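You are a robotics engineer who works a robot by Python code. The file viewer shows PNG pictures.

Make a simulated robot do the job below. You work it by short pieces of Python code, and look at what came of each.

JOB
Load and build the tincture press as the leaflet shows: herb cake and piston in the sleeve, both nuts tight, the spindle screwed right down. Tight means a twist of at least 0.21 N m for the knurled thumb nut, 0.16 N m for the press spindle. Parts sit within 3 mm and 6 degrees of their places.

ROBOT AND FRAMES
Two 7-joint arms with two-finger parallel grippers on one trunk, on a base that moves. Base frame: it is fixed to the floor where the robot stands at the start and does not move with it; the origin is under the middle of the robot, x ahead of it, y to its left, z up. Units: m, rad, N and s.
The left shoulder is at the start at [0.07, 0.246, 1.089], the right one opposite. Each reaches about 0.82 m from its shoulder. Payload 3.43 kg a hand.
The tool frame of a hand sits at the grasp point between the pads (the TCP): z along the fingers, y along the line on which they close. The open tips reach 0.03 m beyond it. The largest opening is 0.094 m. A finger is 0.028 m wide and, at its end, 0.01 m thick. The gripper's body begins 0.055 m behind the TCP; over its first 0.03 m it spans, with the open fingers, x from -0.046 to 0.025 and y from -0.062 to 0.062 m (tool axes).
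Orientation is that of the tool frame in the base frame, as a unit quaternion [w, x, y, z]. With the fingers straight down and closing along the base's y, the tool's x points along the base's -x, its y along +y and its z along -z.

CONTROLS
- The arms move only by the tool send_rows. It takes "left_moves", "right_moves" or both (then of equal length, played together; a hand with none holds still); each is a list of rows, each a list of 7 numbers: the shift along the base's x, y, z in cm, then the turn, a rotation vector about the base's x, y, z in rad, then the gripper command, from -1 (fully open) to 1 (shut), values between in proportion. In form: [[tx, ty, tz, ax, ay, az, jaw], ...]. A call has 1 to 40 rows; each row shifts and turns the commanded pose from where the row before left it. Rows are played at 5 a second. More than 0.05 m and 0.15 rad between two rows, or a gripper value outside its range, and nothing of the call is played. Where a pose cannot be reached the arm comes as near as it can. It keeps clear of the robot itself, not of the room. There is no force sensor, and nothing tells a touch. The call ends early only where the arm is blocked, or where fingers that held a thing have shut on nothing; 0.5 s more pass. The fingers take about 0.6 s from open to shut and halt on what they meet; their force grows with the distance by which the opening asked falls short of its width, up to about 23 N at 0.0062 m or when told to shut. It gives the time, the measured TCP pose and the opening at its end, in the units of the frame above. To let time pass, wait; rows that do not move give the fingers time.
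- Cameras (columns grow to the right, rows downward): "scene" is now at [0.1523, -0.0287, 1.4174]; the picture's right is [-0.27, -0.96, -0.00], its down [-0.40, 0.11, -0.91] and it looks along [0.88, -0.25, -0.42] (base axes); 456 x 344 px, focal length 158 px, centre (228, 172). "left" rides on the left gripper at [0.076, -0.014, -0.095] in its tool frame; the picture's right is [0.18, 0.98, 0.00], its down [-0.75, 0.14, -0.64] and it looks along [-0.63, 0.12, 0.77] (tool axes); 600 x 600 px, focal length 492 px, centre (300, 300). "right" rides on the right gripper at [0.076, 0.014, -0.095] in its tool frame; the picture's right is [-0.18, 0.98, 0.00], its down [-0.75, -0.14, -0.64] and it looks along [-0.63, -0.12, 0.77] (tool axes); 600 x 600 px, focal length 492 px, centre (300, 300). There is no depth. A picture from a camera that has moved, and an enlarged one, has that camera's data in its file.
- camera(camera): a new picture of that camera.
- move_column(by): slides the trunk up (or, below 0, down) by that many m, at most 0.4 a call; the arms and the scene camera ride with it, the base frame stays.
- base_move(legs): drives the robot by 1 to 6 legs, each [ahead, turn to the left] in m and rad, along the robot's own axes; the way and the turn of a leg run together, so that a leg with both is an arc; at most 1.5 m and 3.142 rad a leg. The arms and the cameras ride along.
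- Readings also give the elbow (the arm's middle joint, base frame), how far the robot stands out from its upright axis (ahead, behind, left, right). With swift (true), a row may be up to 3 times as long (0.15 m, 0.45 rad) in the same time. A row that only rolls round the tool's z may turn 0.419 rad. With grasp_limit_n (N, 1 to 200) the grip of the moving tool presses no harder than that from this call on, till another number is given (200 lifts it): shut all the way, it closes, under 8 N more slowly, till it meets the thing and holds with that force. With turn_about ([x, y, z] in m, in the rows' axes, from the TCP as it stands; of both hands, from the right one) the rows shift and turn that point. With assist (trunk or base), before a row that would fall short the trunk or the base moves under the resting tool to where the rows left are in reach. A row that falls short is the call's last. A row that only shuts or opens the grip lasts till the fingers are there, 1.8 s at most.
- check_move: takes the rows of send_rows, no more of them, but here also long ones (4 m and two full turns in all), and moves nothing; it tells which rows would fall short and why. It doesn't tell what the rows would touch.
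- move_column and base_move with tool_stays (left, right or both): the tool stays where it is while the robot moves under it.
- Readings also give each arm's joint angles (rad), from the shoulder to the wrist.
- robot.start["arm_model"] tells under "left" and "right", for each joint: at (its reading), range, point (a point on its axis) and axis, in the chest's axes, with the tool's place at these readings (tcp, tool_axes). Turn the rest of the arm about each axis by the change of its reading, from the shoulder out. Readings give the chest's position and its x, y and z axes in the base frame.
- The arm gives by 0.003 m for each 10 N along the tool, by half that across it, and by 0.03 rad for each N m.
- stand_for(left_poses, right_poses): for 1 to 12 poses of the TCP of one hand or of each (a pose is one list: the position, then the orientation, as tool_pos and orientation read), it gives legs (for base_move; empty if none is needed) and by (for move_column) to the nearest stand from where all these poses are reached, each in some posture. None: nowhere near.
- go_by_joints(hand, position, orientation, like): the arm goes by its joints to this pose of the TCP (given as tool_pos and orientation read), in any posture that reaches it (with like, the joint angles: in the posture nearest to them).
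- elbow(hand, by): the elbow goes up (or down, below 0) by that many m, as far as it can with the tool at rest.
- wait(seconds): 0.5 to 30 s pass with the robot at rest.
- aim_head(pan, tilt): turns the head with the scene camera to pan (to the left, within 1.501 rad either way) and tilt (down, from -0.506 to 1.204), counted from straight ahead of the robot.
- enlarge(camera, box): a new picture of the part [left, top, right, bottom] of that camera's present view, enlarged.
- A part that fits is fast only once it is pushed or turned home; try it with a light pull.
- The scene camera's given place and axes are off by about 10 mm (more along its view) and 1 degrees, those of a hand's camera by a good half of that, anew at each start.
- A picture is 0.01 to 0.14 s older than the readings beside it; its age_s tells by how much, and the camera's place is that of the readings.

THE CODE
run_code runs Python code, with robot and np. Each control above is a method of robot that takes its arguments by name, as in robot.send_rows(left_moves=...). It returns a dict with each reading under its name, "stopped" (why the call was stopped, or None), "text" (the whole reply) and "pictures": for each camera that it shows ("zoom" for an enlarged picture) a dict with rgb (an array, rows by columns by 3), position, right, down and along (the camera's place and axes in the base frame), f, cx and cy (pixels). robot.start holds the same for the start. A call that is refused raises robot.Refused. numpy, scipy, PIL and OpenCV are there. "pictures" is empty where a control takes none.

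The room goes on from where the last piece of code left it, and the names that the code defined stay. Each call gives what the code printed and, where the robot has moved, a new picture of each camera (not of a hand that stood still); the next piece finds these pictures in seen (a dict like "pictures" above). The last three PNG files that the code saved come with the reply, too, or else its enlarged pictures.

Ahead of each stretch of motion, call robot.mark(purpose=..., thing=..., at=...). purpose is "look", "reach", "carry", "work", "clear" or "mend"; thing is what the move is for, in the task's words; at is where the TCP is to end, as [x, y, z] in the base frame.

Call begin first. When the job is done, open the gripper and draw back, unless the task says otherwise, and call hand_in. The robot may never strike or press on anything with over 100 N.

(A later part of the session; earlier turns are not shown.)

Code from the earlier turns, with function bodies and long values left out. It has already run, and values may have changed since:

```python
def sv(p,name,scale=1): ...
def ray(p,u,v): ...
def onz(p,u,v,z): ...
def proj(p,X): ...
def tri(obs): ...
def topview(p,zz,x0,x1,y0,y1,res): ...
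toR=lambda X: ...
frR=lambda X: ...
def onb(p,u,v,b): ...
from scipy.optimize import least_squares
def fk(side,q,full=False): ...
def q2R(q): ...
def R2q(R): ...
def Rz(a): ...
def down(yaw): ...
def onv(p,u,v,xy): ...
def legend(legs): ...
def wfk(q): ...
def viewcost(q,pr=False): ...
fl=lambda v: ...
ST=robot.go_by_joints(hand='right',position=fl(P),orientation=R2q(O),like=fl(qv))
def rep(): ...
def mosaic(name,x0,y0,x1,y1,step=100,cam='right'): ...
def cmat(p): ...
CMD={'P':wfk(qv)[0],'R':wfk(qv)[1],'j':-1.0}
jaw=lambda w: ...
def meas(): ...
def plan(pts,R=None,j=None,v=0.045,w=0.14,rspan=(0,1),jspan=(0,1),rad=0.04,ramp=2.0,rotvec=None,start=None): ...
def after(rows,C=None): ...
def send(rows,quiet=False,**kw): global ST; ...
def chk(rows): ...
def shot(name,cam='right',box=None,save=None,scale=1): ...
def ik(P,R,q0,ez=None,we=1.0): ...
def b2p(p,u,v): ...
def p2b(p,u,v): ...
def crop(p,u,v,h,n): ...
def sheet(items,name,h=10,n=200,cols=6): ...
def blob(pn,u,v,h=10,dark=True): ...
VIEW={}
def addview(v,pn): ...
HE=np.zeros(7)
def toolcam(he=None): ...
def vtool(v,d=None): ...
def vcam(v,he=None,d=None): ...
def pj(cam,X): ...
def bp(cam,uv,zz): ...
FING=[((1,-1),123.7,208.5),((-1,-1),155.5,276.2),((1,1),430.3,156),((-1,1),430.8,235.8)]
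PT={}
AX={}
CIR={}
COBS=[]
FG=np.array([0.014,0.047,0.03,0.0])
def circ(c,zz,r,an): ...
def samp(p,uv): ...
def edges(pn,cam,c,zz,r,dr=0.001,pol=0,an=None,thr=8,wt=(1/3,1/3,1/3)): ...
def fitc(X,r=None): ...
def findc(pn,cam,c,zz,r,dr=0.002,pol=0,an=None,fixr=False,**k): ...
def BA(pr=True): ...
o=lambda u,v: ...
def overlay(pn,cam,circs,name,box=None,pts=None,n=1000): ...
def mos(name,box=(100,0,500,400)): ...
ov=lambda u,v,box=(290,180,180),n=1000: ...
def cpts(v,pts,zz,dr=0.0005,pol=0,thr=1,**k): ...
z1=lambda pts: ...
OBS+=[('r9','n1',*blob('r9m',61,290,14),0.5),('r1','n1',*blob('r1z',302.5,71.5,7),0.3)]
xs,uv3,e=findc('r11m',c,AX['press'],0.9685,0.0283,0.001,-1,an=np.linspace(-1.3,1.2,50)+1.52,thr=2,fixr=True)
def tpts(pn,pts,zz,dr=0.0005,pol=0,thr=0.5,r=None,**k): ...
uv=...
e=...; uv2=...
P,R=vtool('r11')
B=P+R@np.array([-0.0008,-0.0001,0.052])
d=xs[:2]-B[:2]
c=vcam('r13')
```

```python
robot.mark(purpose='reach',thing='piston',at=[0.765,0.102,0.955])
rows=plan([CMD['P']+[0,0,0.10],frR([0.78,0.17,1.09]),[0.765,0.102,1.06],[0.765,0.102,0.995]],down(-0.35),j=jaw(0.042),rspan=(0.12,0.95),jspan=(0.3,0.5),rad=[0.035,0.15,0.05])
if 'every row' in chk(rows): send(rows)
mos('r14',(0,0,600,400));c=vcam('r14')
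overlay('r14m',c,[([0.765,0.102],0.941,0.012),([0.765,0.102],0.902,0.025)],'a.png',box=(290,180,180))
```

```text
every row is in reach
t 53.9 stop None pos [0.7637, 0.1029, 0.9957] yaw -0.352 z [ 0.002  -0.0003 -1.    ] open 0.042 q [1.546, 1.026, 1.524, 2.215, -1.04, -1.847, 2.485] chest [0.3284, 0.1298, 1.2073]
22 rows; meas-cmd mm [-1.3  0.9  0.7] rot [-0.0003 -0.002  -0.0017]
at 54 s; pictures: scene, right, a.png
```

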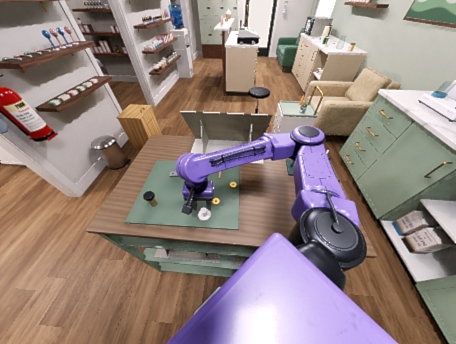

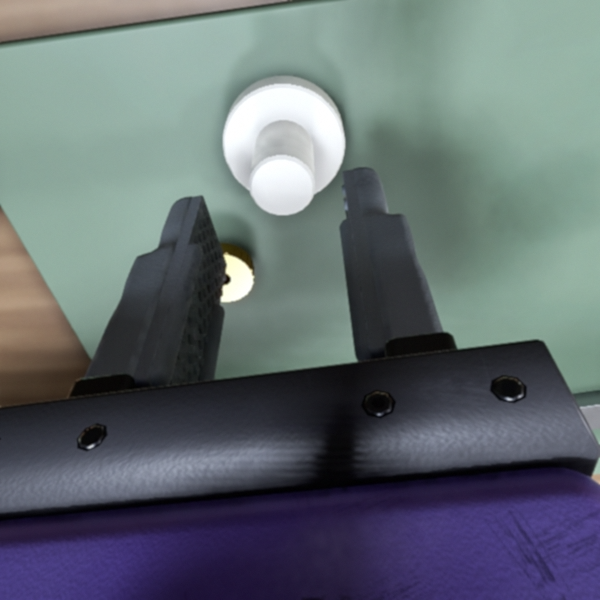

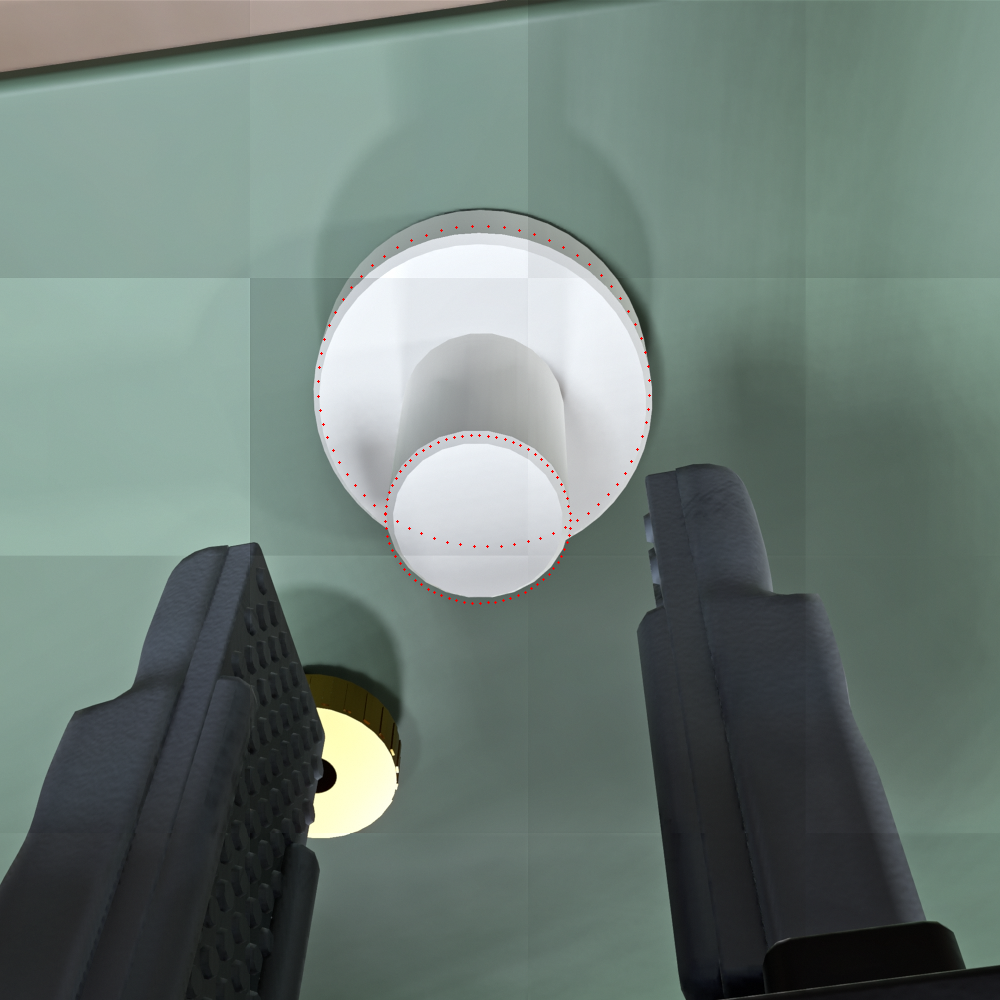

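```python
PRI={}
def BA(pr=False,show=None):
    names=sorted({o[1] for o in OBS})
    for n in names:
        if n not in PT:
            o=[o for o in OBS if o[1]==n][0];PT[n]=bp(vcam(o[0]),[o[2],o[3]],0.95)[0]
    used={o[0] for o in OBS}|{o[0] for o in COBS}
    vs=[v for v in VIEW if v in used];ax=list(AX);ci=list(CIR)
    x0=np.r_[HE,FG,np.concatenate([VIEW[v]['d'] for v in vs]),np.concatenate([PT[n] for n in names]),np.array([AX[a] for a in ax]).ravel(),np.array([CIR[c][1:] for c in ci],float).ravel()]
    def un(x):
        i=11;d=dict(zip(vs,x[i:i+6*len(vs)].reshape(-1,6)));i+=6*len(vs)
        pt=dict(zip(names,x[i:i+3*len(names)].reshape(-1,3)));i+=3*len(names)
        A=dict(zip(ax,x[i:i+2*len(ax)].reshape(-1,2)));i+=2*len(ax)
        return x[:7],x[7:11],d,pt,A,dict(zip(ci,x[i:].reshape(-1,2)))
    def f(x):
        he,fg,d,pt,A,Cc=un(x);cams={v:vcam(v,he,d[v]) for v in vs}
        r=[(pj(cams[v],pt[n])[0]-[u,w])/s for v,n,u,w,s in OBS]
        r+=[(pj(toolcam(he),[sx*fg[0]+fg[3],sy*fg[1],fg[2]])[0]-[u,w])/0.8 for (sx,sy),u,w in FING]
        r+=[(fg-[0.014,0.0472,0.03,0])/[0.001,0.0007,0.001,0.0004],he/[.006,.006,.006,.012,.012,.012,.002]]
        r+=[d[v]/[.0007,.0007,.0007,.0015,.0015,.0015] for v in vs]
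        r+=[np.array([(Cc[c][k]-val)/s]) for (c,k),(val,s) in PRI.items()]
        for v,c,uv in COBS:
            X=bp(cams[v],uv,Cc[c][0]);dist=np.linalg.norm(X-cams[v][0],axis=1)
            r.append((np.linalg.norm(X[:,:2]-A[CIR[c][0]],axis=1)-Cc[c][1])/dist*491.5/0.25*np.sqrt(6/len(uv)))
        return np.concatenate(r)
    s=least_squares(f,x0,x_scale=0.001,loss='soft_l1',f_scale=2,max_nfev=25);he,fg,d,pt,A,Cc=un(s.x)
    sd=un(np.sqrt(np.diag(np.linalg.pinv(s.jac.T@s.jac))))
    HE[:]=he;FG[:]=fg;PT.update(pt);AX.update(A)
    for v in vs: VIEW[v]['d']=d[v]
    for c in ci: CIR[c]=(CIR[c][0],*Cc[c])
    print('cost',round(s.cost,1),'HE',np.round(HE*1000,2),'sd',np.round(sd[0]*1000,2),'FG',FG)
    for v in vs[-3:]: print(v,np.round(d[v]*1000,2))
    for n in names:
        if pr or (show and n in show): print(n,pt[n],np.round(sd[3][n]*1000,2))
    for a in ax:
        if show is None or a in show: print(a,A[a],np.round(sd[4][a]*1000,2))
    for c in ci:
        if show is None or CIR[c][0] in show: print(c,Cc[c],np.round(sd[5][c]*1000,2))
    for o,r in zip(OBS,s.fun[:2*len(OBS)].reshape(-1,2)):
        if np.abs(r).max()>2.5: print('res',o,r)
def addc(v,name,axis,pts,zz,an=None,dr=0.0004,pol=0,thr=0.3):
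    x,uv,e=cpts(v,pts,zz,dr,pol,thr=thr,an=an);print(v,name,x,round(e,3),len(uv))
    AX.setdefault(axis,x[:2]);CIR.setdefault(name,(axis,zz,x[2]));COBS.append((v,name,uv));return list(uv)
ob=lambda u,v:[u/5,80+v/5]
allp=addc('r14','ptop','pist0',[ov(393,520),ov(564,520),ov(478,444),ov(480,597)],0.942)
addc('r9','ptop','pist0',[ob(29,565),ob(110,478),ob(338,650),ob(235,738),ob(100,680)],0.942)
allp+=addc('r14','pdisc','pist0',[ov(320,395),ov(646,400),ov(482,243),ov(370,510)],0.906)
addc('r9','pdisc','pist0',[ob(41,320),ob(250,128),ob(632,480),ob(430,662),ob(480,215)],0.906)
allp+=addc('r14','pfoot','pist0',[ov(482,210),ov(380,248),ov(590,248)],0.893,an=np.linspace(-0.9,0.9,30)+2.6)
addc('r9','pfoot','pist0',[ob(305,66),ob(560,168),ob(677,410)],0.893,an=np.linspace(-0.9,0.9,30)+1.7)
BA(show=['pist0','press'])
overlay('r14m',vcam('r14'),[],'a.png',box=(290,150,100),pts=allp)
```

```text
r14 ptop [0.7647 0.1022 0.011 ] 0.072 63
r9 ptop [0.7646 0.1029 0.0109] 0.04 65
r14 pdisc [0.7654 0.1016 0.0243] 0.042 49
r9 pdisc [0.7648 0.1011 0.0243] 0.071 62
r14 pfoot [0.7658 0.1014 0.0255] 0.017 30
r9 pfoot [0.7648 0.1005 0.0253] 0.024 30
cost 45.5 HE [  4.56   6.65 -10.26  -0.88 -10.88  -4.69   0.48] sd [0.68 0.29 1.19 1.1  1.2  1.55 1.61] FG [ 0.0138  0.0473  0.0298 -0.0001]
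r8 [ 0.85  0.36  0.4  -0.05 -0.35  0.  ]
r9 [ 0.32 -0.14  0.41 -0.71  0.55 -0.27]
r14 [ 0.03  0.   -0.4   0.24 -0.85  0.  ]
press [ 0.8471 -0.4546] [0.51 0.78]
pist0 [0.7647 0.1022] [0.64 1.03]
ri [0.9066 0.034 ] [1.56 0.12]
ro [0.9106 0.05  ] [1.54 0.18]
roi [0.9106 0.0459] [1.55 0.16]
ptop [0.9414 0.0109] [1.97 0.11]
pdisc [0.9077 0.0241] [2.22 0.23]
pfoot [0.896  0.0251] [2.34 0.28]
at 54 s; pictures: a.png
```

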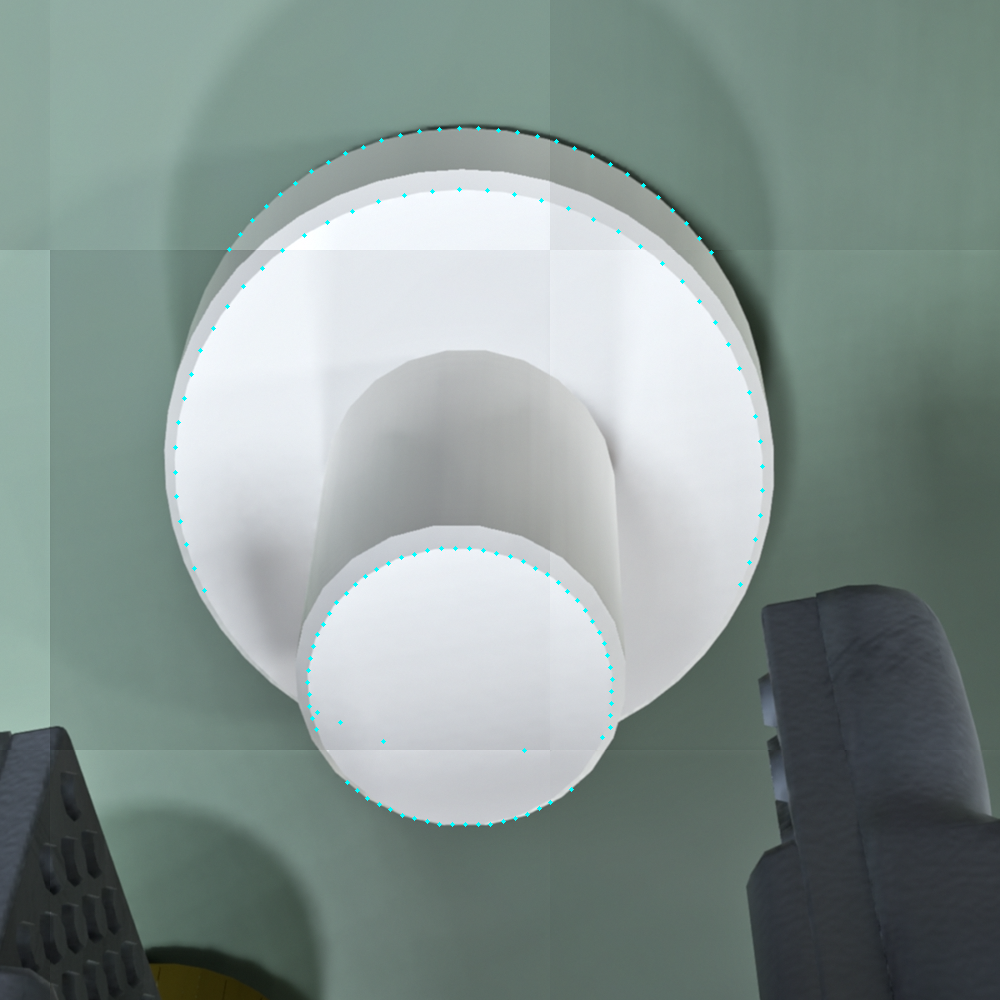

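```python
P,R=vtool('r14');G=np.r_[AX['pist0'],0.9565]
tg=0.5*(CMD['P']+G-P)+0.5*G
send(plan([tg],v=0.025)+[[0,0,0,0,0,0,1.0]],grasp_limit_n=14)
if 0.020<ST['right_opening']<0.028:
    SC=np.array([0.8473,-0.4545])
    robot.mark(purpose='carry',thing='piston',at=[0.8472,-0.4548,1.002])
    rows=plan([CMD['P']+[0,0,0.10],frR([0.80,0.12,1.125]),np.r_[SC,1.122],np.r_[SC,1.043]],down(-1.62),rspan=(0.08,0.88),rad=[0.05,0.15,0.03])
    if 'every row' in chk(rows): send(rows)
    mos('r15');c=vcam('r15')
    overlay('r15m',c,[(AX['press'],0.9685,0.0283)],'a.png',box=(290,150,130))
```

```text
t 56.1 stop None pos [0.7649, 0.1031, 0.9564] yaw -0.352 z [ 0.002  -0.0003 -1.    ] open 0.0231 q [1.447, 1.016, 1.504, 2.192, -1.178, -1.77, 2.445] chest [0.3277, 0.1296, 1.2094]
5 rows; meas-cmd mm [-0.4519  1.3238  0.0494] rot [-0.0003 -0.002  -0.0017]
every row is in reach
t 61.0 stop None pos [0.8458, -0.4552, 1.0457] yaw -1.619 z [ 0.  0. -1.] open 0.0231 q [1.806, 1.883, 1.51, 1.337, -0.949, -2.121, 2.159] chest [0.3286, 0.13, 1.2083]
22 rows; meas-cmd mm [-1.5 -0.7  2.7] rot [0.     0.     0.0011]
at 61 s; pictures: scene, right, a.png
```

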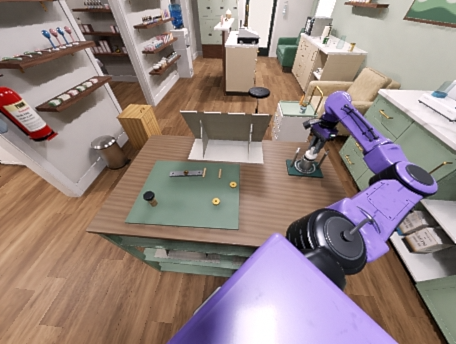

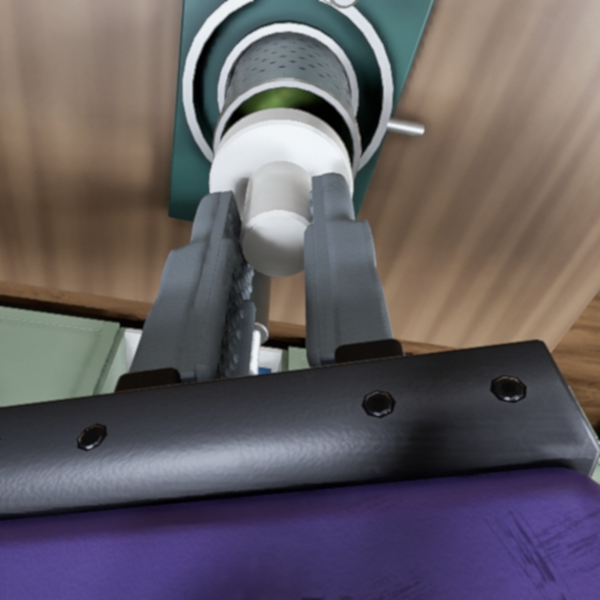

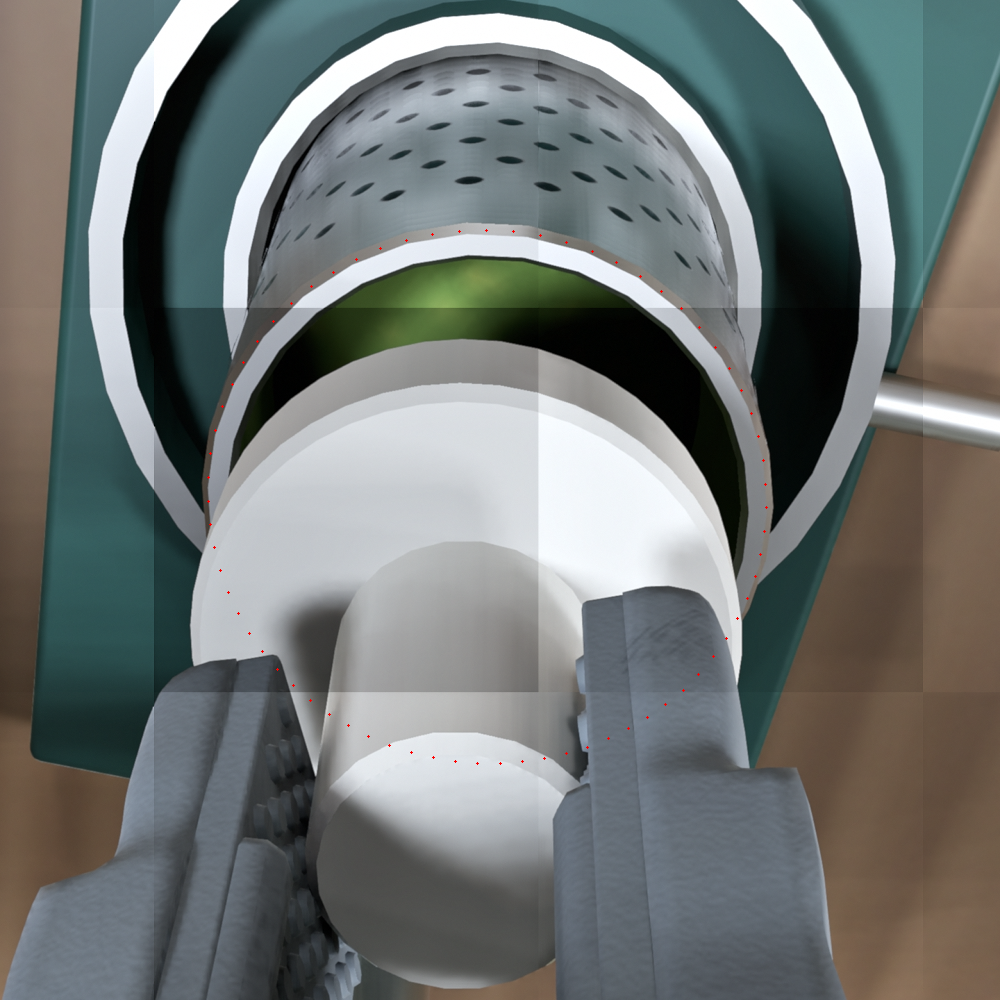

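```python
bx=(290,150,130);O=lambda pts,b:[ov(u,v,b) for u,v in pts]
for zz in [0.059,0.061,0.063]:
    xb,uv2,e=tpts('r15m',O([(462,339),(310,387),(640,400),(540,347)],bx),zz,an=np.linspace(-1,1.1,40));print(zz,xb,e)
for zz in [0.014,0.016]:
    x,uv,e=tpts('r15m',O([(317,870),(455,756),(455,989),(345,800),(545,965)],bx),zz,thr=0.1);print(zz,x,e)
xb,uv2,e=tpts('r15m',O([(462,339),(310,387),(640,400),(540,347)],bx),0.0605,an=np.linspace(-1,1.1,40))
xs,uv3,e=findc('r15m',c,AX['press'],0.9685,0.0283,0.001,-1,an=np.linspace(-1.6,1.4,50)+1.52,thr=1);print('rim',xs,len(uv3),e)
P,R=vtool('r15');B=P+R@np.r_[xb[:2],0.0605];print(B)
d=np.r_[(xs[:2]-B[:2])*0.6,0.9725-B[2]+0.001];print(d)
send(plan([CMD['P']+d],v=0.012))
mos('r16');c=vcam('r16')
xs,uv3,e=findc('r16m',c,AX['press'],0.9685,0.0265,0.0015,1,an=np.linspace(-1.2,1.1,50)+1.52,thr=1);print('rim inner',xs,len(uv3),e)
xs,uv3,e=findc('r16m',c,xs[:2],0.9685,0.0283,0.0007,-1,an=np.linspace(-1.3,1.2,50)+1.52,thr=.5);print('rim',xs,len(uv3),e)
P,R=vtool('r16');B=P+R@np.r_[xb[:2],0.0605];print(B)
overlay('r16m',c,[(B,0.9685,0.025)],'a.png',box=bx,pts=list(uv)+list(uv2)+list(uv3))
```

```text
0.059 [ 0.0008 -0.      0.0249] 0.02113194315182481
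0.061 [-0.0002 -0.0003  0.0252] 0.021592551242956646
0.063 [-0.0012 -0.0005  0.0255] 0.02231865128268774
0.014 [0.0007 0.0001 0.0108] 0.06454757048648704
0.016 [-0.0006 -0.0002  0.011 ] 0.062495552428090705
rim [ 0.847  -0.455   0.0283] 49 0.041876880166829285
[ 0.8455 -0.4551  0.9852]
[ 0.0009  0.0001 -0.0117]
t 61.9 stop None pos [0.8471, -0.4552, 1.0317] yaw -1.619 z [ 0.  0. -1.] open 0.0231 q [1.808, 1.881, 1.468, 1.328, -0.976, -2.061, 2.122] chest [0.3286, 0.1299, 1.2083]
3 rows; meas-cmd mm [-1.1022 -0.7634  0.4003] rot [0.     0.     0.0011]
rim inner [ 0.8463 -0.4545  0.0264] 47 0.03879518153091491
rim [ 0.8463 -0.4545  0.0283] 50 0.04003458594778049
[ 0.8469 -0.4551  0.9712]
at 62 s; pictures: scene, right, a.png
```

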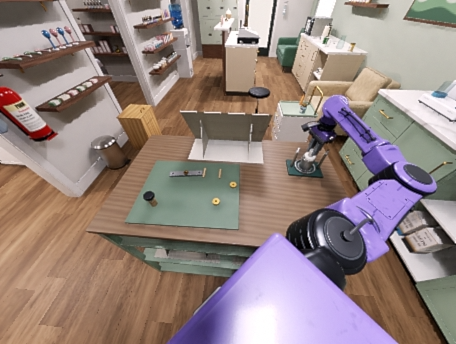

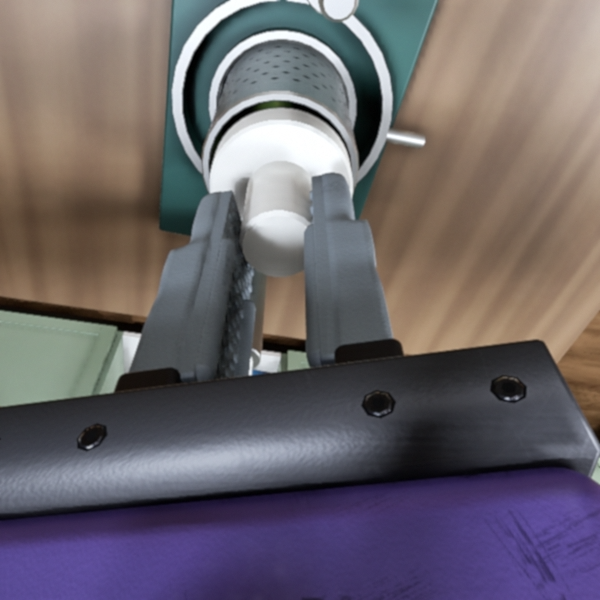

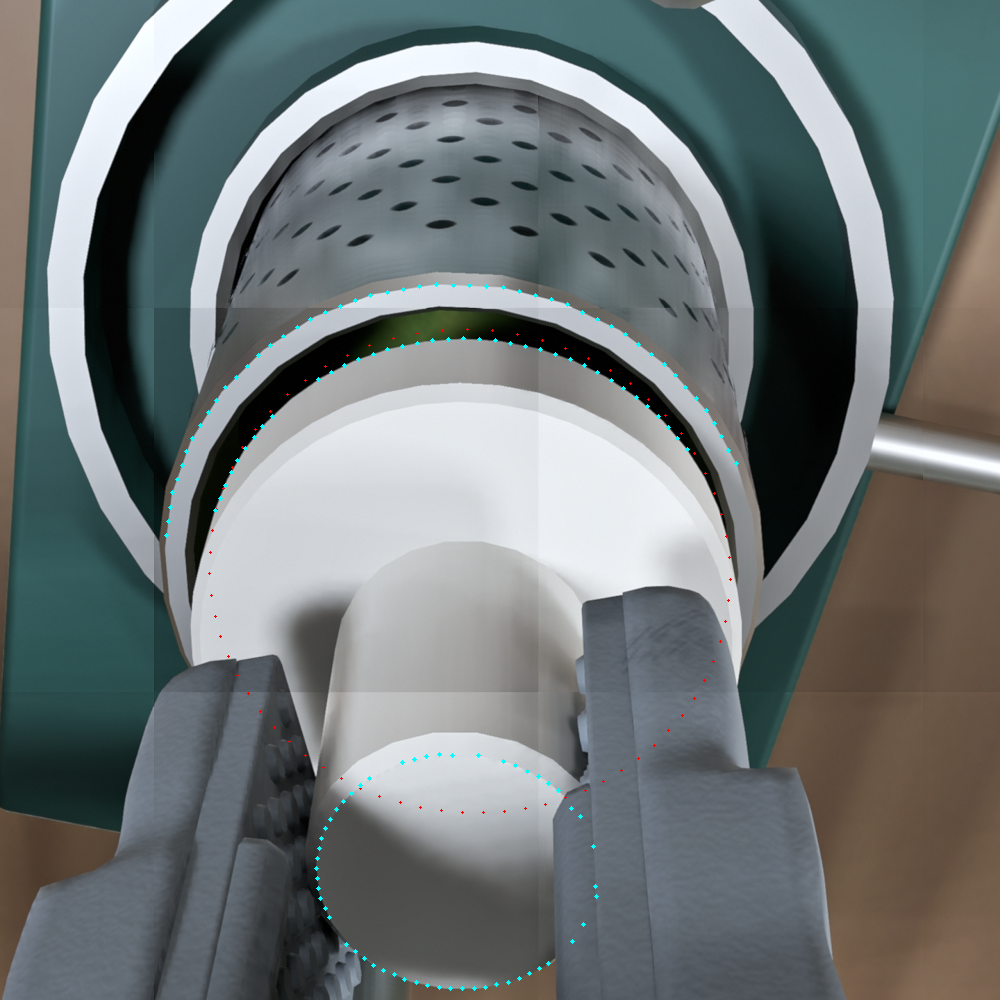

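```python
send(plan([CMD['P']+[-0.0005,0.0003,-0.002],CMD['P']+[-0.0005,0.0003,-0.0308]],v=0.008,rad=0.001))
mos('r17');c=vcam('r17')
overlay('r17m',c,[],'a.png',box=bx,pts=list(uv)+list(uv2))
```

```text
t 63.4 stop None pos [0.8463, -0.4547, 1.0035] yaw -1.622 z [ 0.0042 -0.0015 -1.    ] open 0.0231 q [1.805, 1.892, 1.388, 1.337, -1.023, -1.937, 2.061] chest [0.3267, 0.1307, 1.2076]
6 rows; meas-cmd mm [-1.4022 -0.5634  3.0003] rot [-0.0015 -0.0042 -0.0017]
at 63 s; pictures: scene, right, a.png
```

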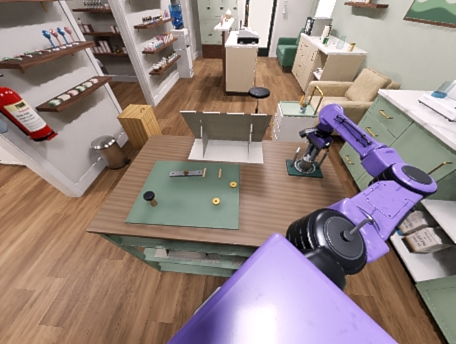

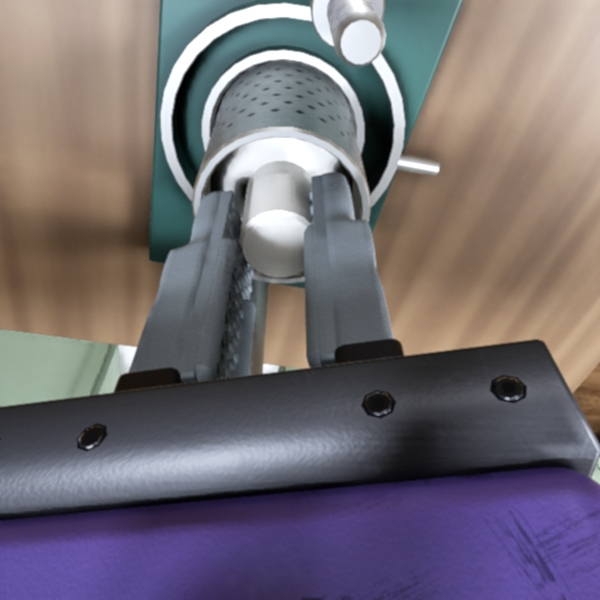

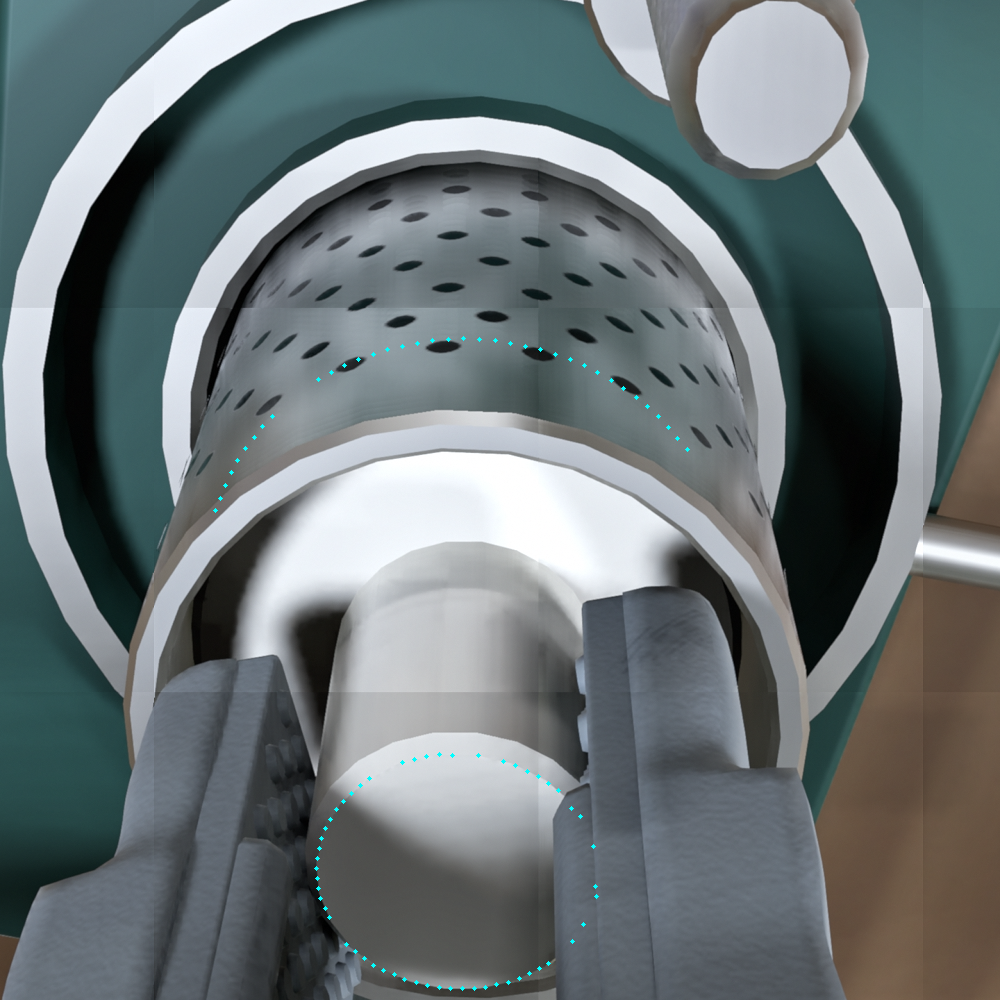

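```python
robot.mark(purpose='clear',thing='piston',at=fl(CMD['P']+[0,0,0.09]))
send([[0,0,0,0,0,0,jaw(0.036)]])
mos('r18');c=vcam('r18')
overlay('r18m',c,[],'a.png',box=(290,180,180),pts=list(uv))
u=PT['h1']-PT['h2'];yb=np.arctan2(u[1],u[0]);u/=np.linalg.norm(u)
GB=(PT['h1']+PT['h2'])/2-u*0.011;print(yb,GB)
rows=plan([CMD['P']+[0,0,0.10],frR([0.84,0.2,1.09]),np.r_[GB[:2],1.05],np.r_[GB[:2],0.975]],down(yb),j=jaw(0.046),rspan=(0.06,0.95),w=0.148,jspan=(0.3,0.5),rad=[0.035,0.15,0.05],rotvec=[0,0,yb+1.62])
print(len(rows));chk(rows)
```

```text
t 64.2 stop None pos [0.8471, -0.4545, 1.0023] yaw -1.622 z [ 0.0028 -0.0001 -1.    ] open 0.036 q [1.805, 1.894, 1.386, 1.337, -1.023, -1.936, 2.059] chest [0.3287, 0.1304, 1.2081]
1 rows; meas-cmd mm [-0.6022 -0.3634  1.8003] rot [-0.0001 -0.0028 -0.0017]
1.2737480052846935 [1.0119 0.1212 0.9046]
24
every row is in reach
at 64 s; pictures: scene, right, a.png
```

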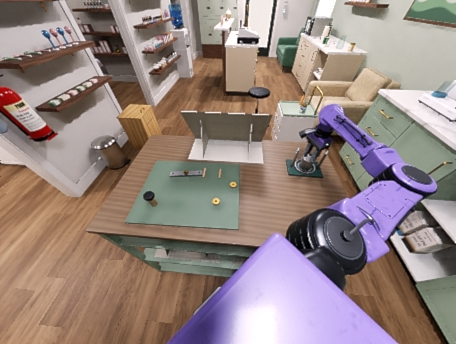

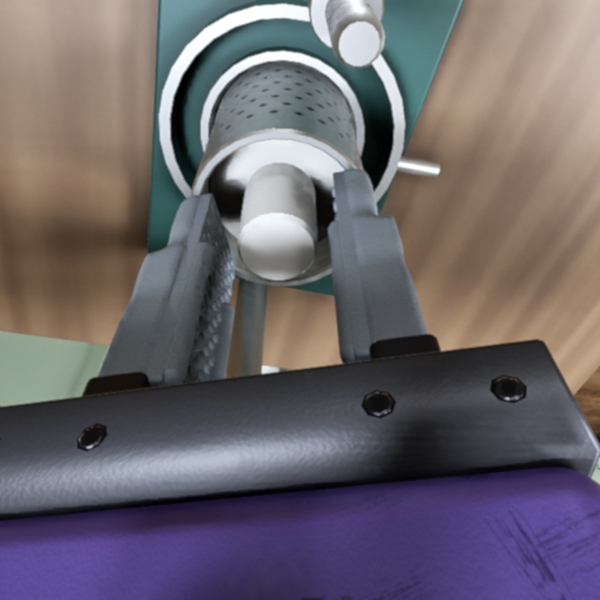

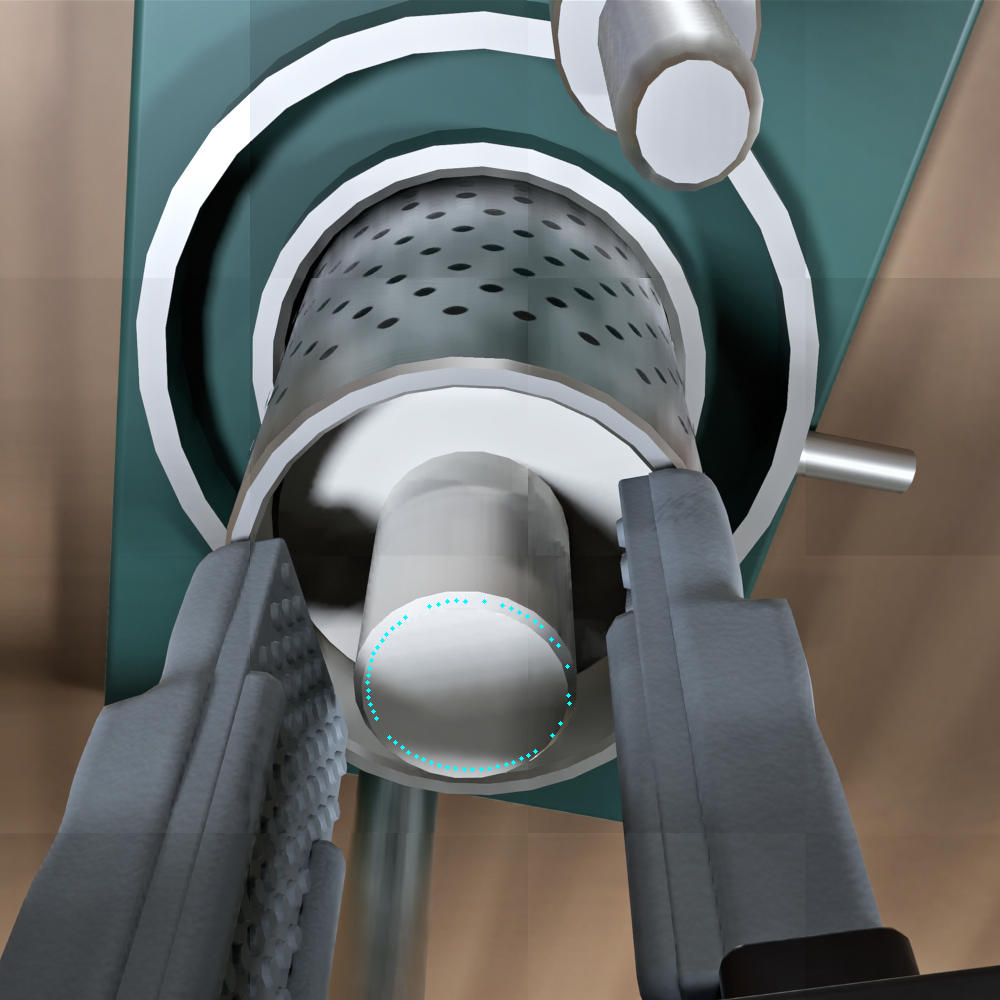

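```python
robot.mark(purpose='reach',thing='crossbar of the press',at=fl(np.r_[GB[:2],0.9245]))
send(rows)
mos('r19',(0,0,600,400));c=vcam('r19')
overlay('r19m',c,[(PT['h1'],PT['h1'][2],0.0045),(PT['h2'],PT['h2'][2],0.0045)],'a.png',box=(290,180,180))
```

```text
t 69.5 stop None pos [1.0114, 0.1216, 0.9744] yaw 1.273 z [ 0.004 -0.002 -1.   ] open 0.0461 q [1.477, 0.578, 1.602, 1.066, -1.054, -1.829, 0.154] chest [0.3285, 0.1302, 1.2081]
24 rows; meas-cmd mm [-0.4621  0.353  -0.6   ] rot [-0.002  -0.004  -0.0012]
at 70 s; pictures: scene, right, a.png
```

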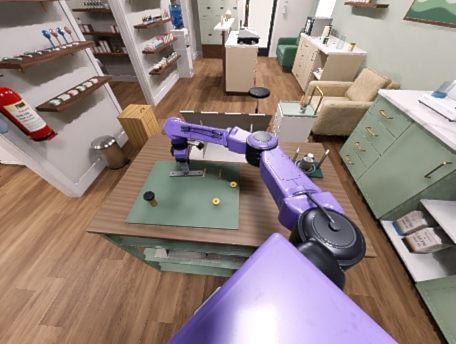

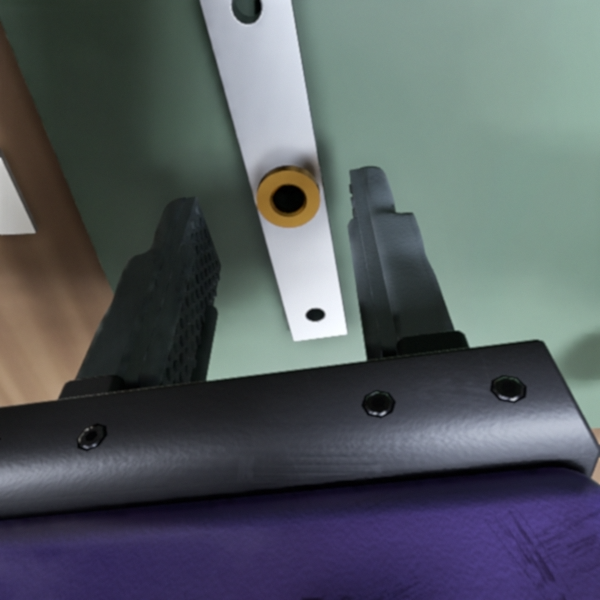

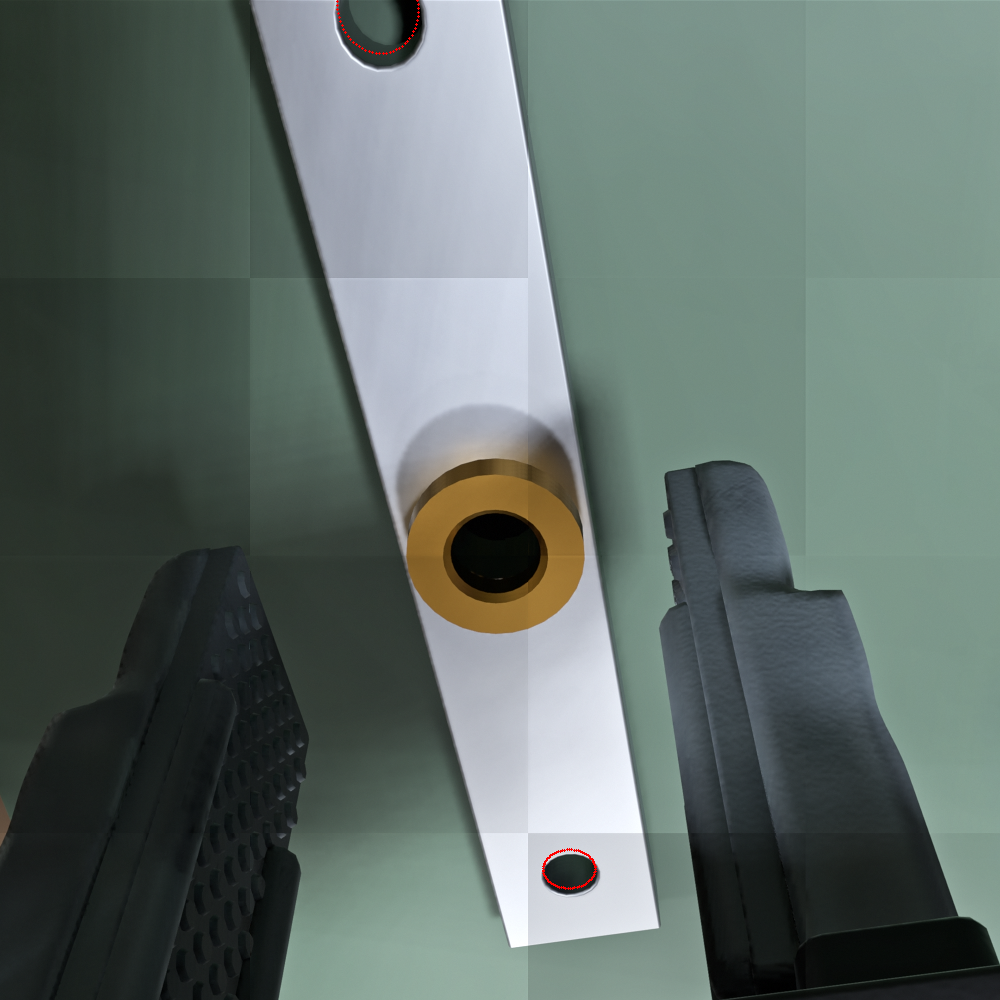

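```python
x,uv,e=cpts('r19',[ov(337,10),ov(426,22),ov(385,69),ov(350,50),ov(415,56)],0.905,0.0003,1);print(x,e)
h2=pj(c,np.r_[x[:2],0.905])[0]
OBS+=[('r19','h2',*h2,.5),('r19','h1',*ov(571,874),.4),('r19','c2',*ov(511,947.5),.5),('r19','c1',*ov(661,928),.5),('r19','lnl',34.5,233,.5)]
sheet([('r19m',o[1],o[2],o[3]) for o in OBS[-5:]],'a.png',h=20,n=240,cols=5)
addc('r19','bush','bush0',[ov(407,555),ov(584,555),ov(497,474),ov(497,633)],0.911)
addc('r19','bushi','bush0',[ov(444,557),ov(548,557),ov(495,510),ov(497,603)],0.911)
addc('r3','bush','bush0',[(245.5,232),(281,231),(263,215),(263,247)],0.911,dr=0.0008)
addc('lf','bush','bush0',[(184/6,1303/6),(286/6,1295/6),(240/6,1247/6),(230/6,1349/6)],0.911,dr=0.0008)
BA(show=['h1','h2','c1','c2','s1','bush0','press','cake0','pist0','lnl','n1'])
c3=vcam('r3');print('bar foot',[ (zz,bp(c3,np.array([791,694])/5+[210,30],zz)[0,:2]-PT['c1'][:2]) for zz in [0.891,0.893,0.895]])
```

```text
[0.9961 0.0698 0.0049] 0.049961852986373845
r19 bush [1.0151 0.1323 0.0124] 0.026 69
r19 bushi [1.0151 0.1323 0.0073] 0.014 72
r3 bush [1.0137 0.1322 0.013 ] 0.185 60
lf bush [1.0149 0.1306 0.0125] 0.076 64
cost 82.3 HE [  4.91   6.72 -10.23  -0.9  -11.63  -4.7    0.01] sd [0.53 0.27 1.1  1.03 1.12 1.49 1.52] FG [ 0.0138  0.0474  0.0301 -0.    ]
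r9 [ 0.37 -0.11  0.41 -0.75  0.7  -0.26]
r14 [ 0.05 -0.01 -0.38  0.22 -0.76  0.  ]
r19 [-0.63 -0.42  0.16  1.04  0.63 -0.17]
c1 [1.0253 0.2144 0.905 ] [0.55 0.5  1.09]
c2 [1.0516 0.2063 0.905 ] [0.57 0.5  1.09]
h1 [1.0339 0.1952 0.9051] [0.54 0.48 1.09]
h2 [0.9955 0.0693 0.905 ] [0.46 0.42 1.07]
lnl [1.1327 0.1039 0.8873] [0.63 0.5  1.12]
n1 [0.8063 0.04   0.9078] [0.59 0.58 1.39]
s1 [ 0.877  -0.3946  1.0275] [0.46 0.66 1.51]
press [ 0.8472 -0.4544] [0.49 0.68]
cake0 [0.8126 0.1835] [0.63 0.49]
pist0 [0.7646 0.1024] [0.55 1.01]
bush0 [1.0145 0.1323] [0.47 0.42]
ri [0.9066 0.0341] [1.48 0.12]
ro [0.9107 0.05  ] [1.46 0.17]
roi [0.9106 0.0459] [1.47 0.16]
caketop [0.9328 0.0224] [1.47 0.16]
cakefoot [0.8954 0.0246] [1.69 0.2 ]
ptop [0.9414 0.0109] [1.93 0.11]
pdisc [0.9077 0.0241] [2.19 0.23]
pfoot [0.8959 0.0251] [2.3  0.28]
bush [0.9101 0.0126] [1.04 0.05]
bushi [0.9102 0.0073] [1.05 0.05]
bar foot [(0.891, array([ 0.0016, -0.0005])), (0.893, array([ 0.0006, -0.0002])), (0.895, array([-0.0003,  0.0001]))]
at 70 s; pictures: a.png
```

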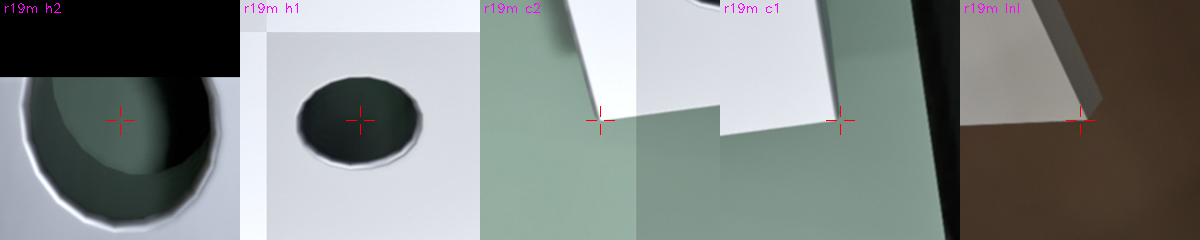

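```python
P,R=vtool('r19')
u=PT['h1']-PT['h2'];yb=np.arctan2(u[1],u[0]);u/=np.linalg.norm(u)
G=np.r_[((PT['h1']+PT['h2'])/2-u*0.011)[:2],0.9245]
tg=0.5*(CMD['P']+G-P)+0.5*G
send(plan([tg],down(yb),v=0.025)+[[0,0,0,0,0,0,1.0]],grasp_limit_n=200)
mos('r20');c=vcam('r20')
overlay('r20m',c,[(PT['h2'],PT['h2'][2],0.0048),(AX['bush0'],0.9101,0.0126)],'a.png',box=(290,180,180))
c2=vcam('r2');o=lambda u,v:[250+(u+100)/6,(v+700)/6]
X=bp(c2,[o(409,665),o(624,1252)],PT['s1'][2]);d=X[0]-X[1];print(X,X.mean(0),np.linalg.norm(d),np.arctan2(d[1],d[0]))
X=bp(c2,[o(67,303),o(340,967),o(634,112),o(826,832)],0.8985);print(X)
for d in [X[0]-X[1],X[2]-X[3]]: print(np.arctan2(d[1],d[0]),np.linalg.norm(d))
```

```text
t 71.7 stop None pos [1.0099, 0.1213, 0.9243] yaw 1.273 z [ 0.004 -0.002 -1.   ] open 0.0281 q [1.412, 0.557, 1.559, 1.03, -1.121, -1.702, 0.087] chest [0.3286, 0.1301, 1.2081]
6 rows; meas-cmd mm [-2.1721 -0.4714 -0.4191] rot [-0.002 -0.004 -0.002]
[[ 0.877  -0.3946  1.0275]
 [ 0.8181 -0.5129  1.0275]] [ 0.8475 -0.4538  1.0275] 0.13215917395845622 1.1089786105702566
[[ 0.8365 -0.355   0.8985]
 [ 0.7613 -0.5046  0.8985]
 [ 0.9339 -0.4039  0.8985]
 [ 0.8588 -0.5537  0.8985]]
1.1051652740997062 0.16738336500105863
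1.1064261590335747 0.16751889931047875
at 72 s; pictures: scene, right, a.png
```

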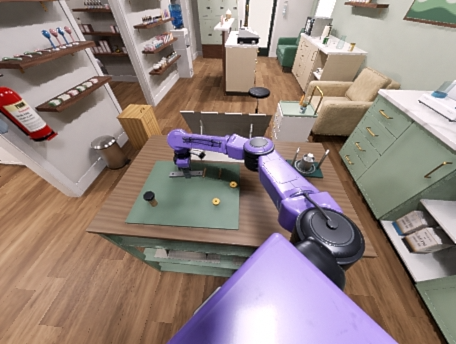

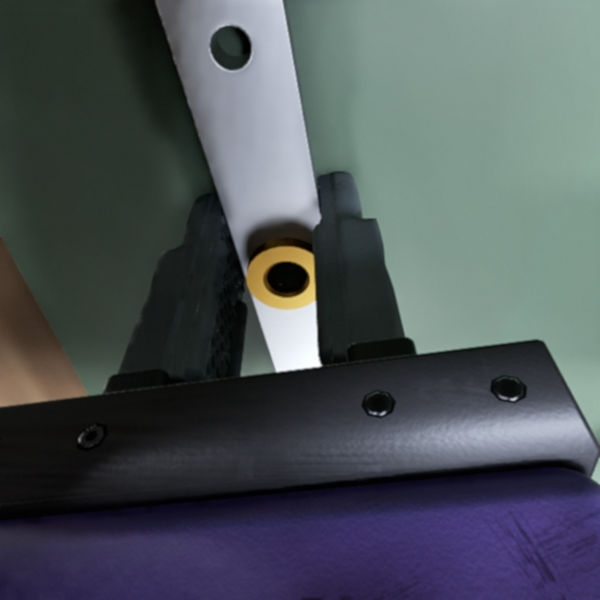

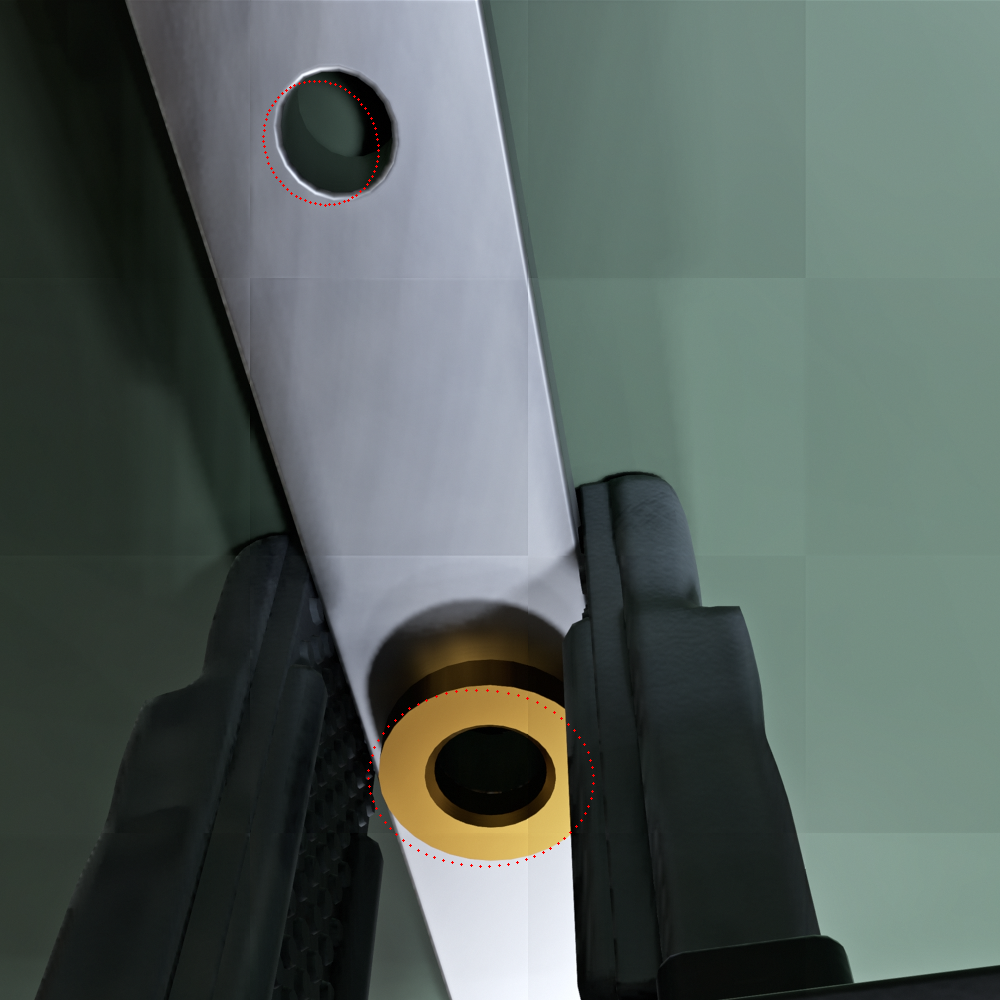

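```python
YP=1.107;up=np.array([np.cos(YP),np.sin(YP)])
T=np.array([0.8474,-0.4541])-0.0105*up
robot.mark(purpose='carry',thing='crossbar of the press',at=fl(np.r_[T,1.036]))
rows=plan([CMD['P']+[0,0,0.11],frR([0.88,0.17,1.12]),np.r_[T,1.12],np.r_[T,1.078]],down(YP),rspan=(0.15,0.85),rad=[0.06,0.15,0.025],v=0.04,ramp=3)
if 'every row' in chk(rows): send(rows)
mos('r21',(0,0,600,400));c=vcam('r21')
S1p=np.r_[0.877,-0.3946];S2p=np.r_[0.8181,-0.5129]
overlay('r21m',c,[(S2p,1.0275,0.003),(S1p,1.0275,0.003),(AX['press'],0.9107,0.05)],'a.png',box=(290,200,200))
shot('s21',cam='scene',box=[272,118,348,175],save='b.png',scale=2)
```

```text
every row is in reach
t 78.2 stop None pos [0.8441, -0.4642, 1.0797] yaw 1.106 z [ 0.  0. -1.] open 0.0281 q [1.929, 1.861, 1.527, 1.292, -0.906, -2.313, -0.487] chest [0.3282, 0.1293, 1.2098]
26 rows; meas-cmd mm [ 1.3971 -0.7092  1.7   ] rot [ 0.      0.     -0.0015]
at 78 s; pictures: scene, right, a.png, b.png
```

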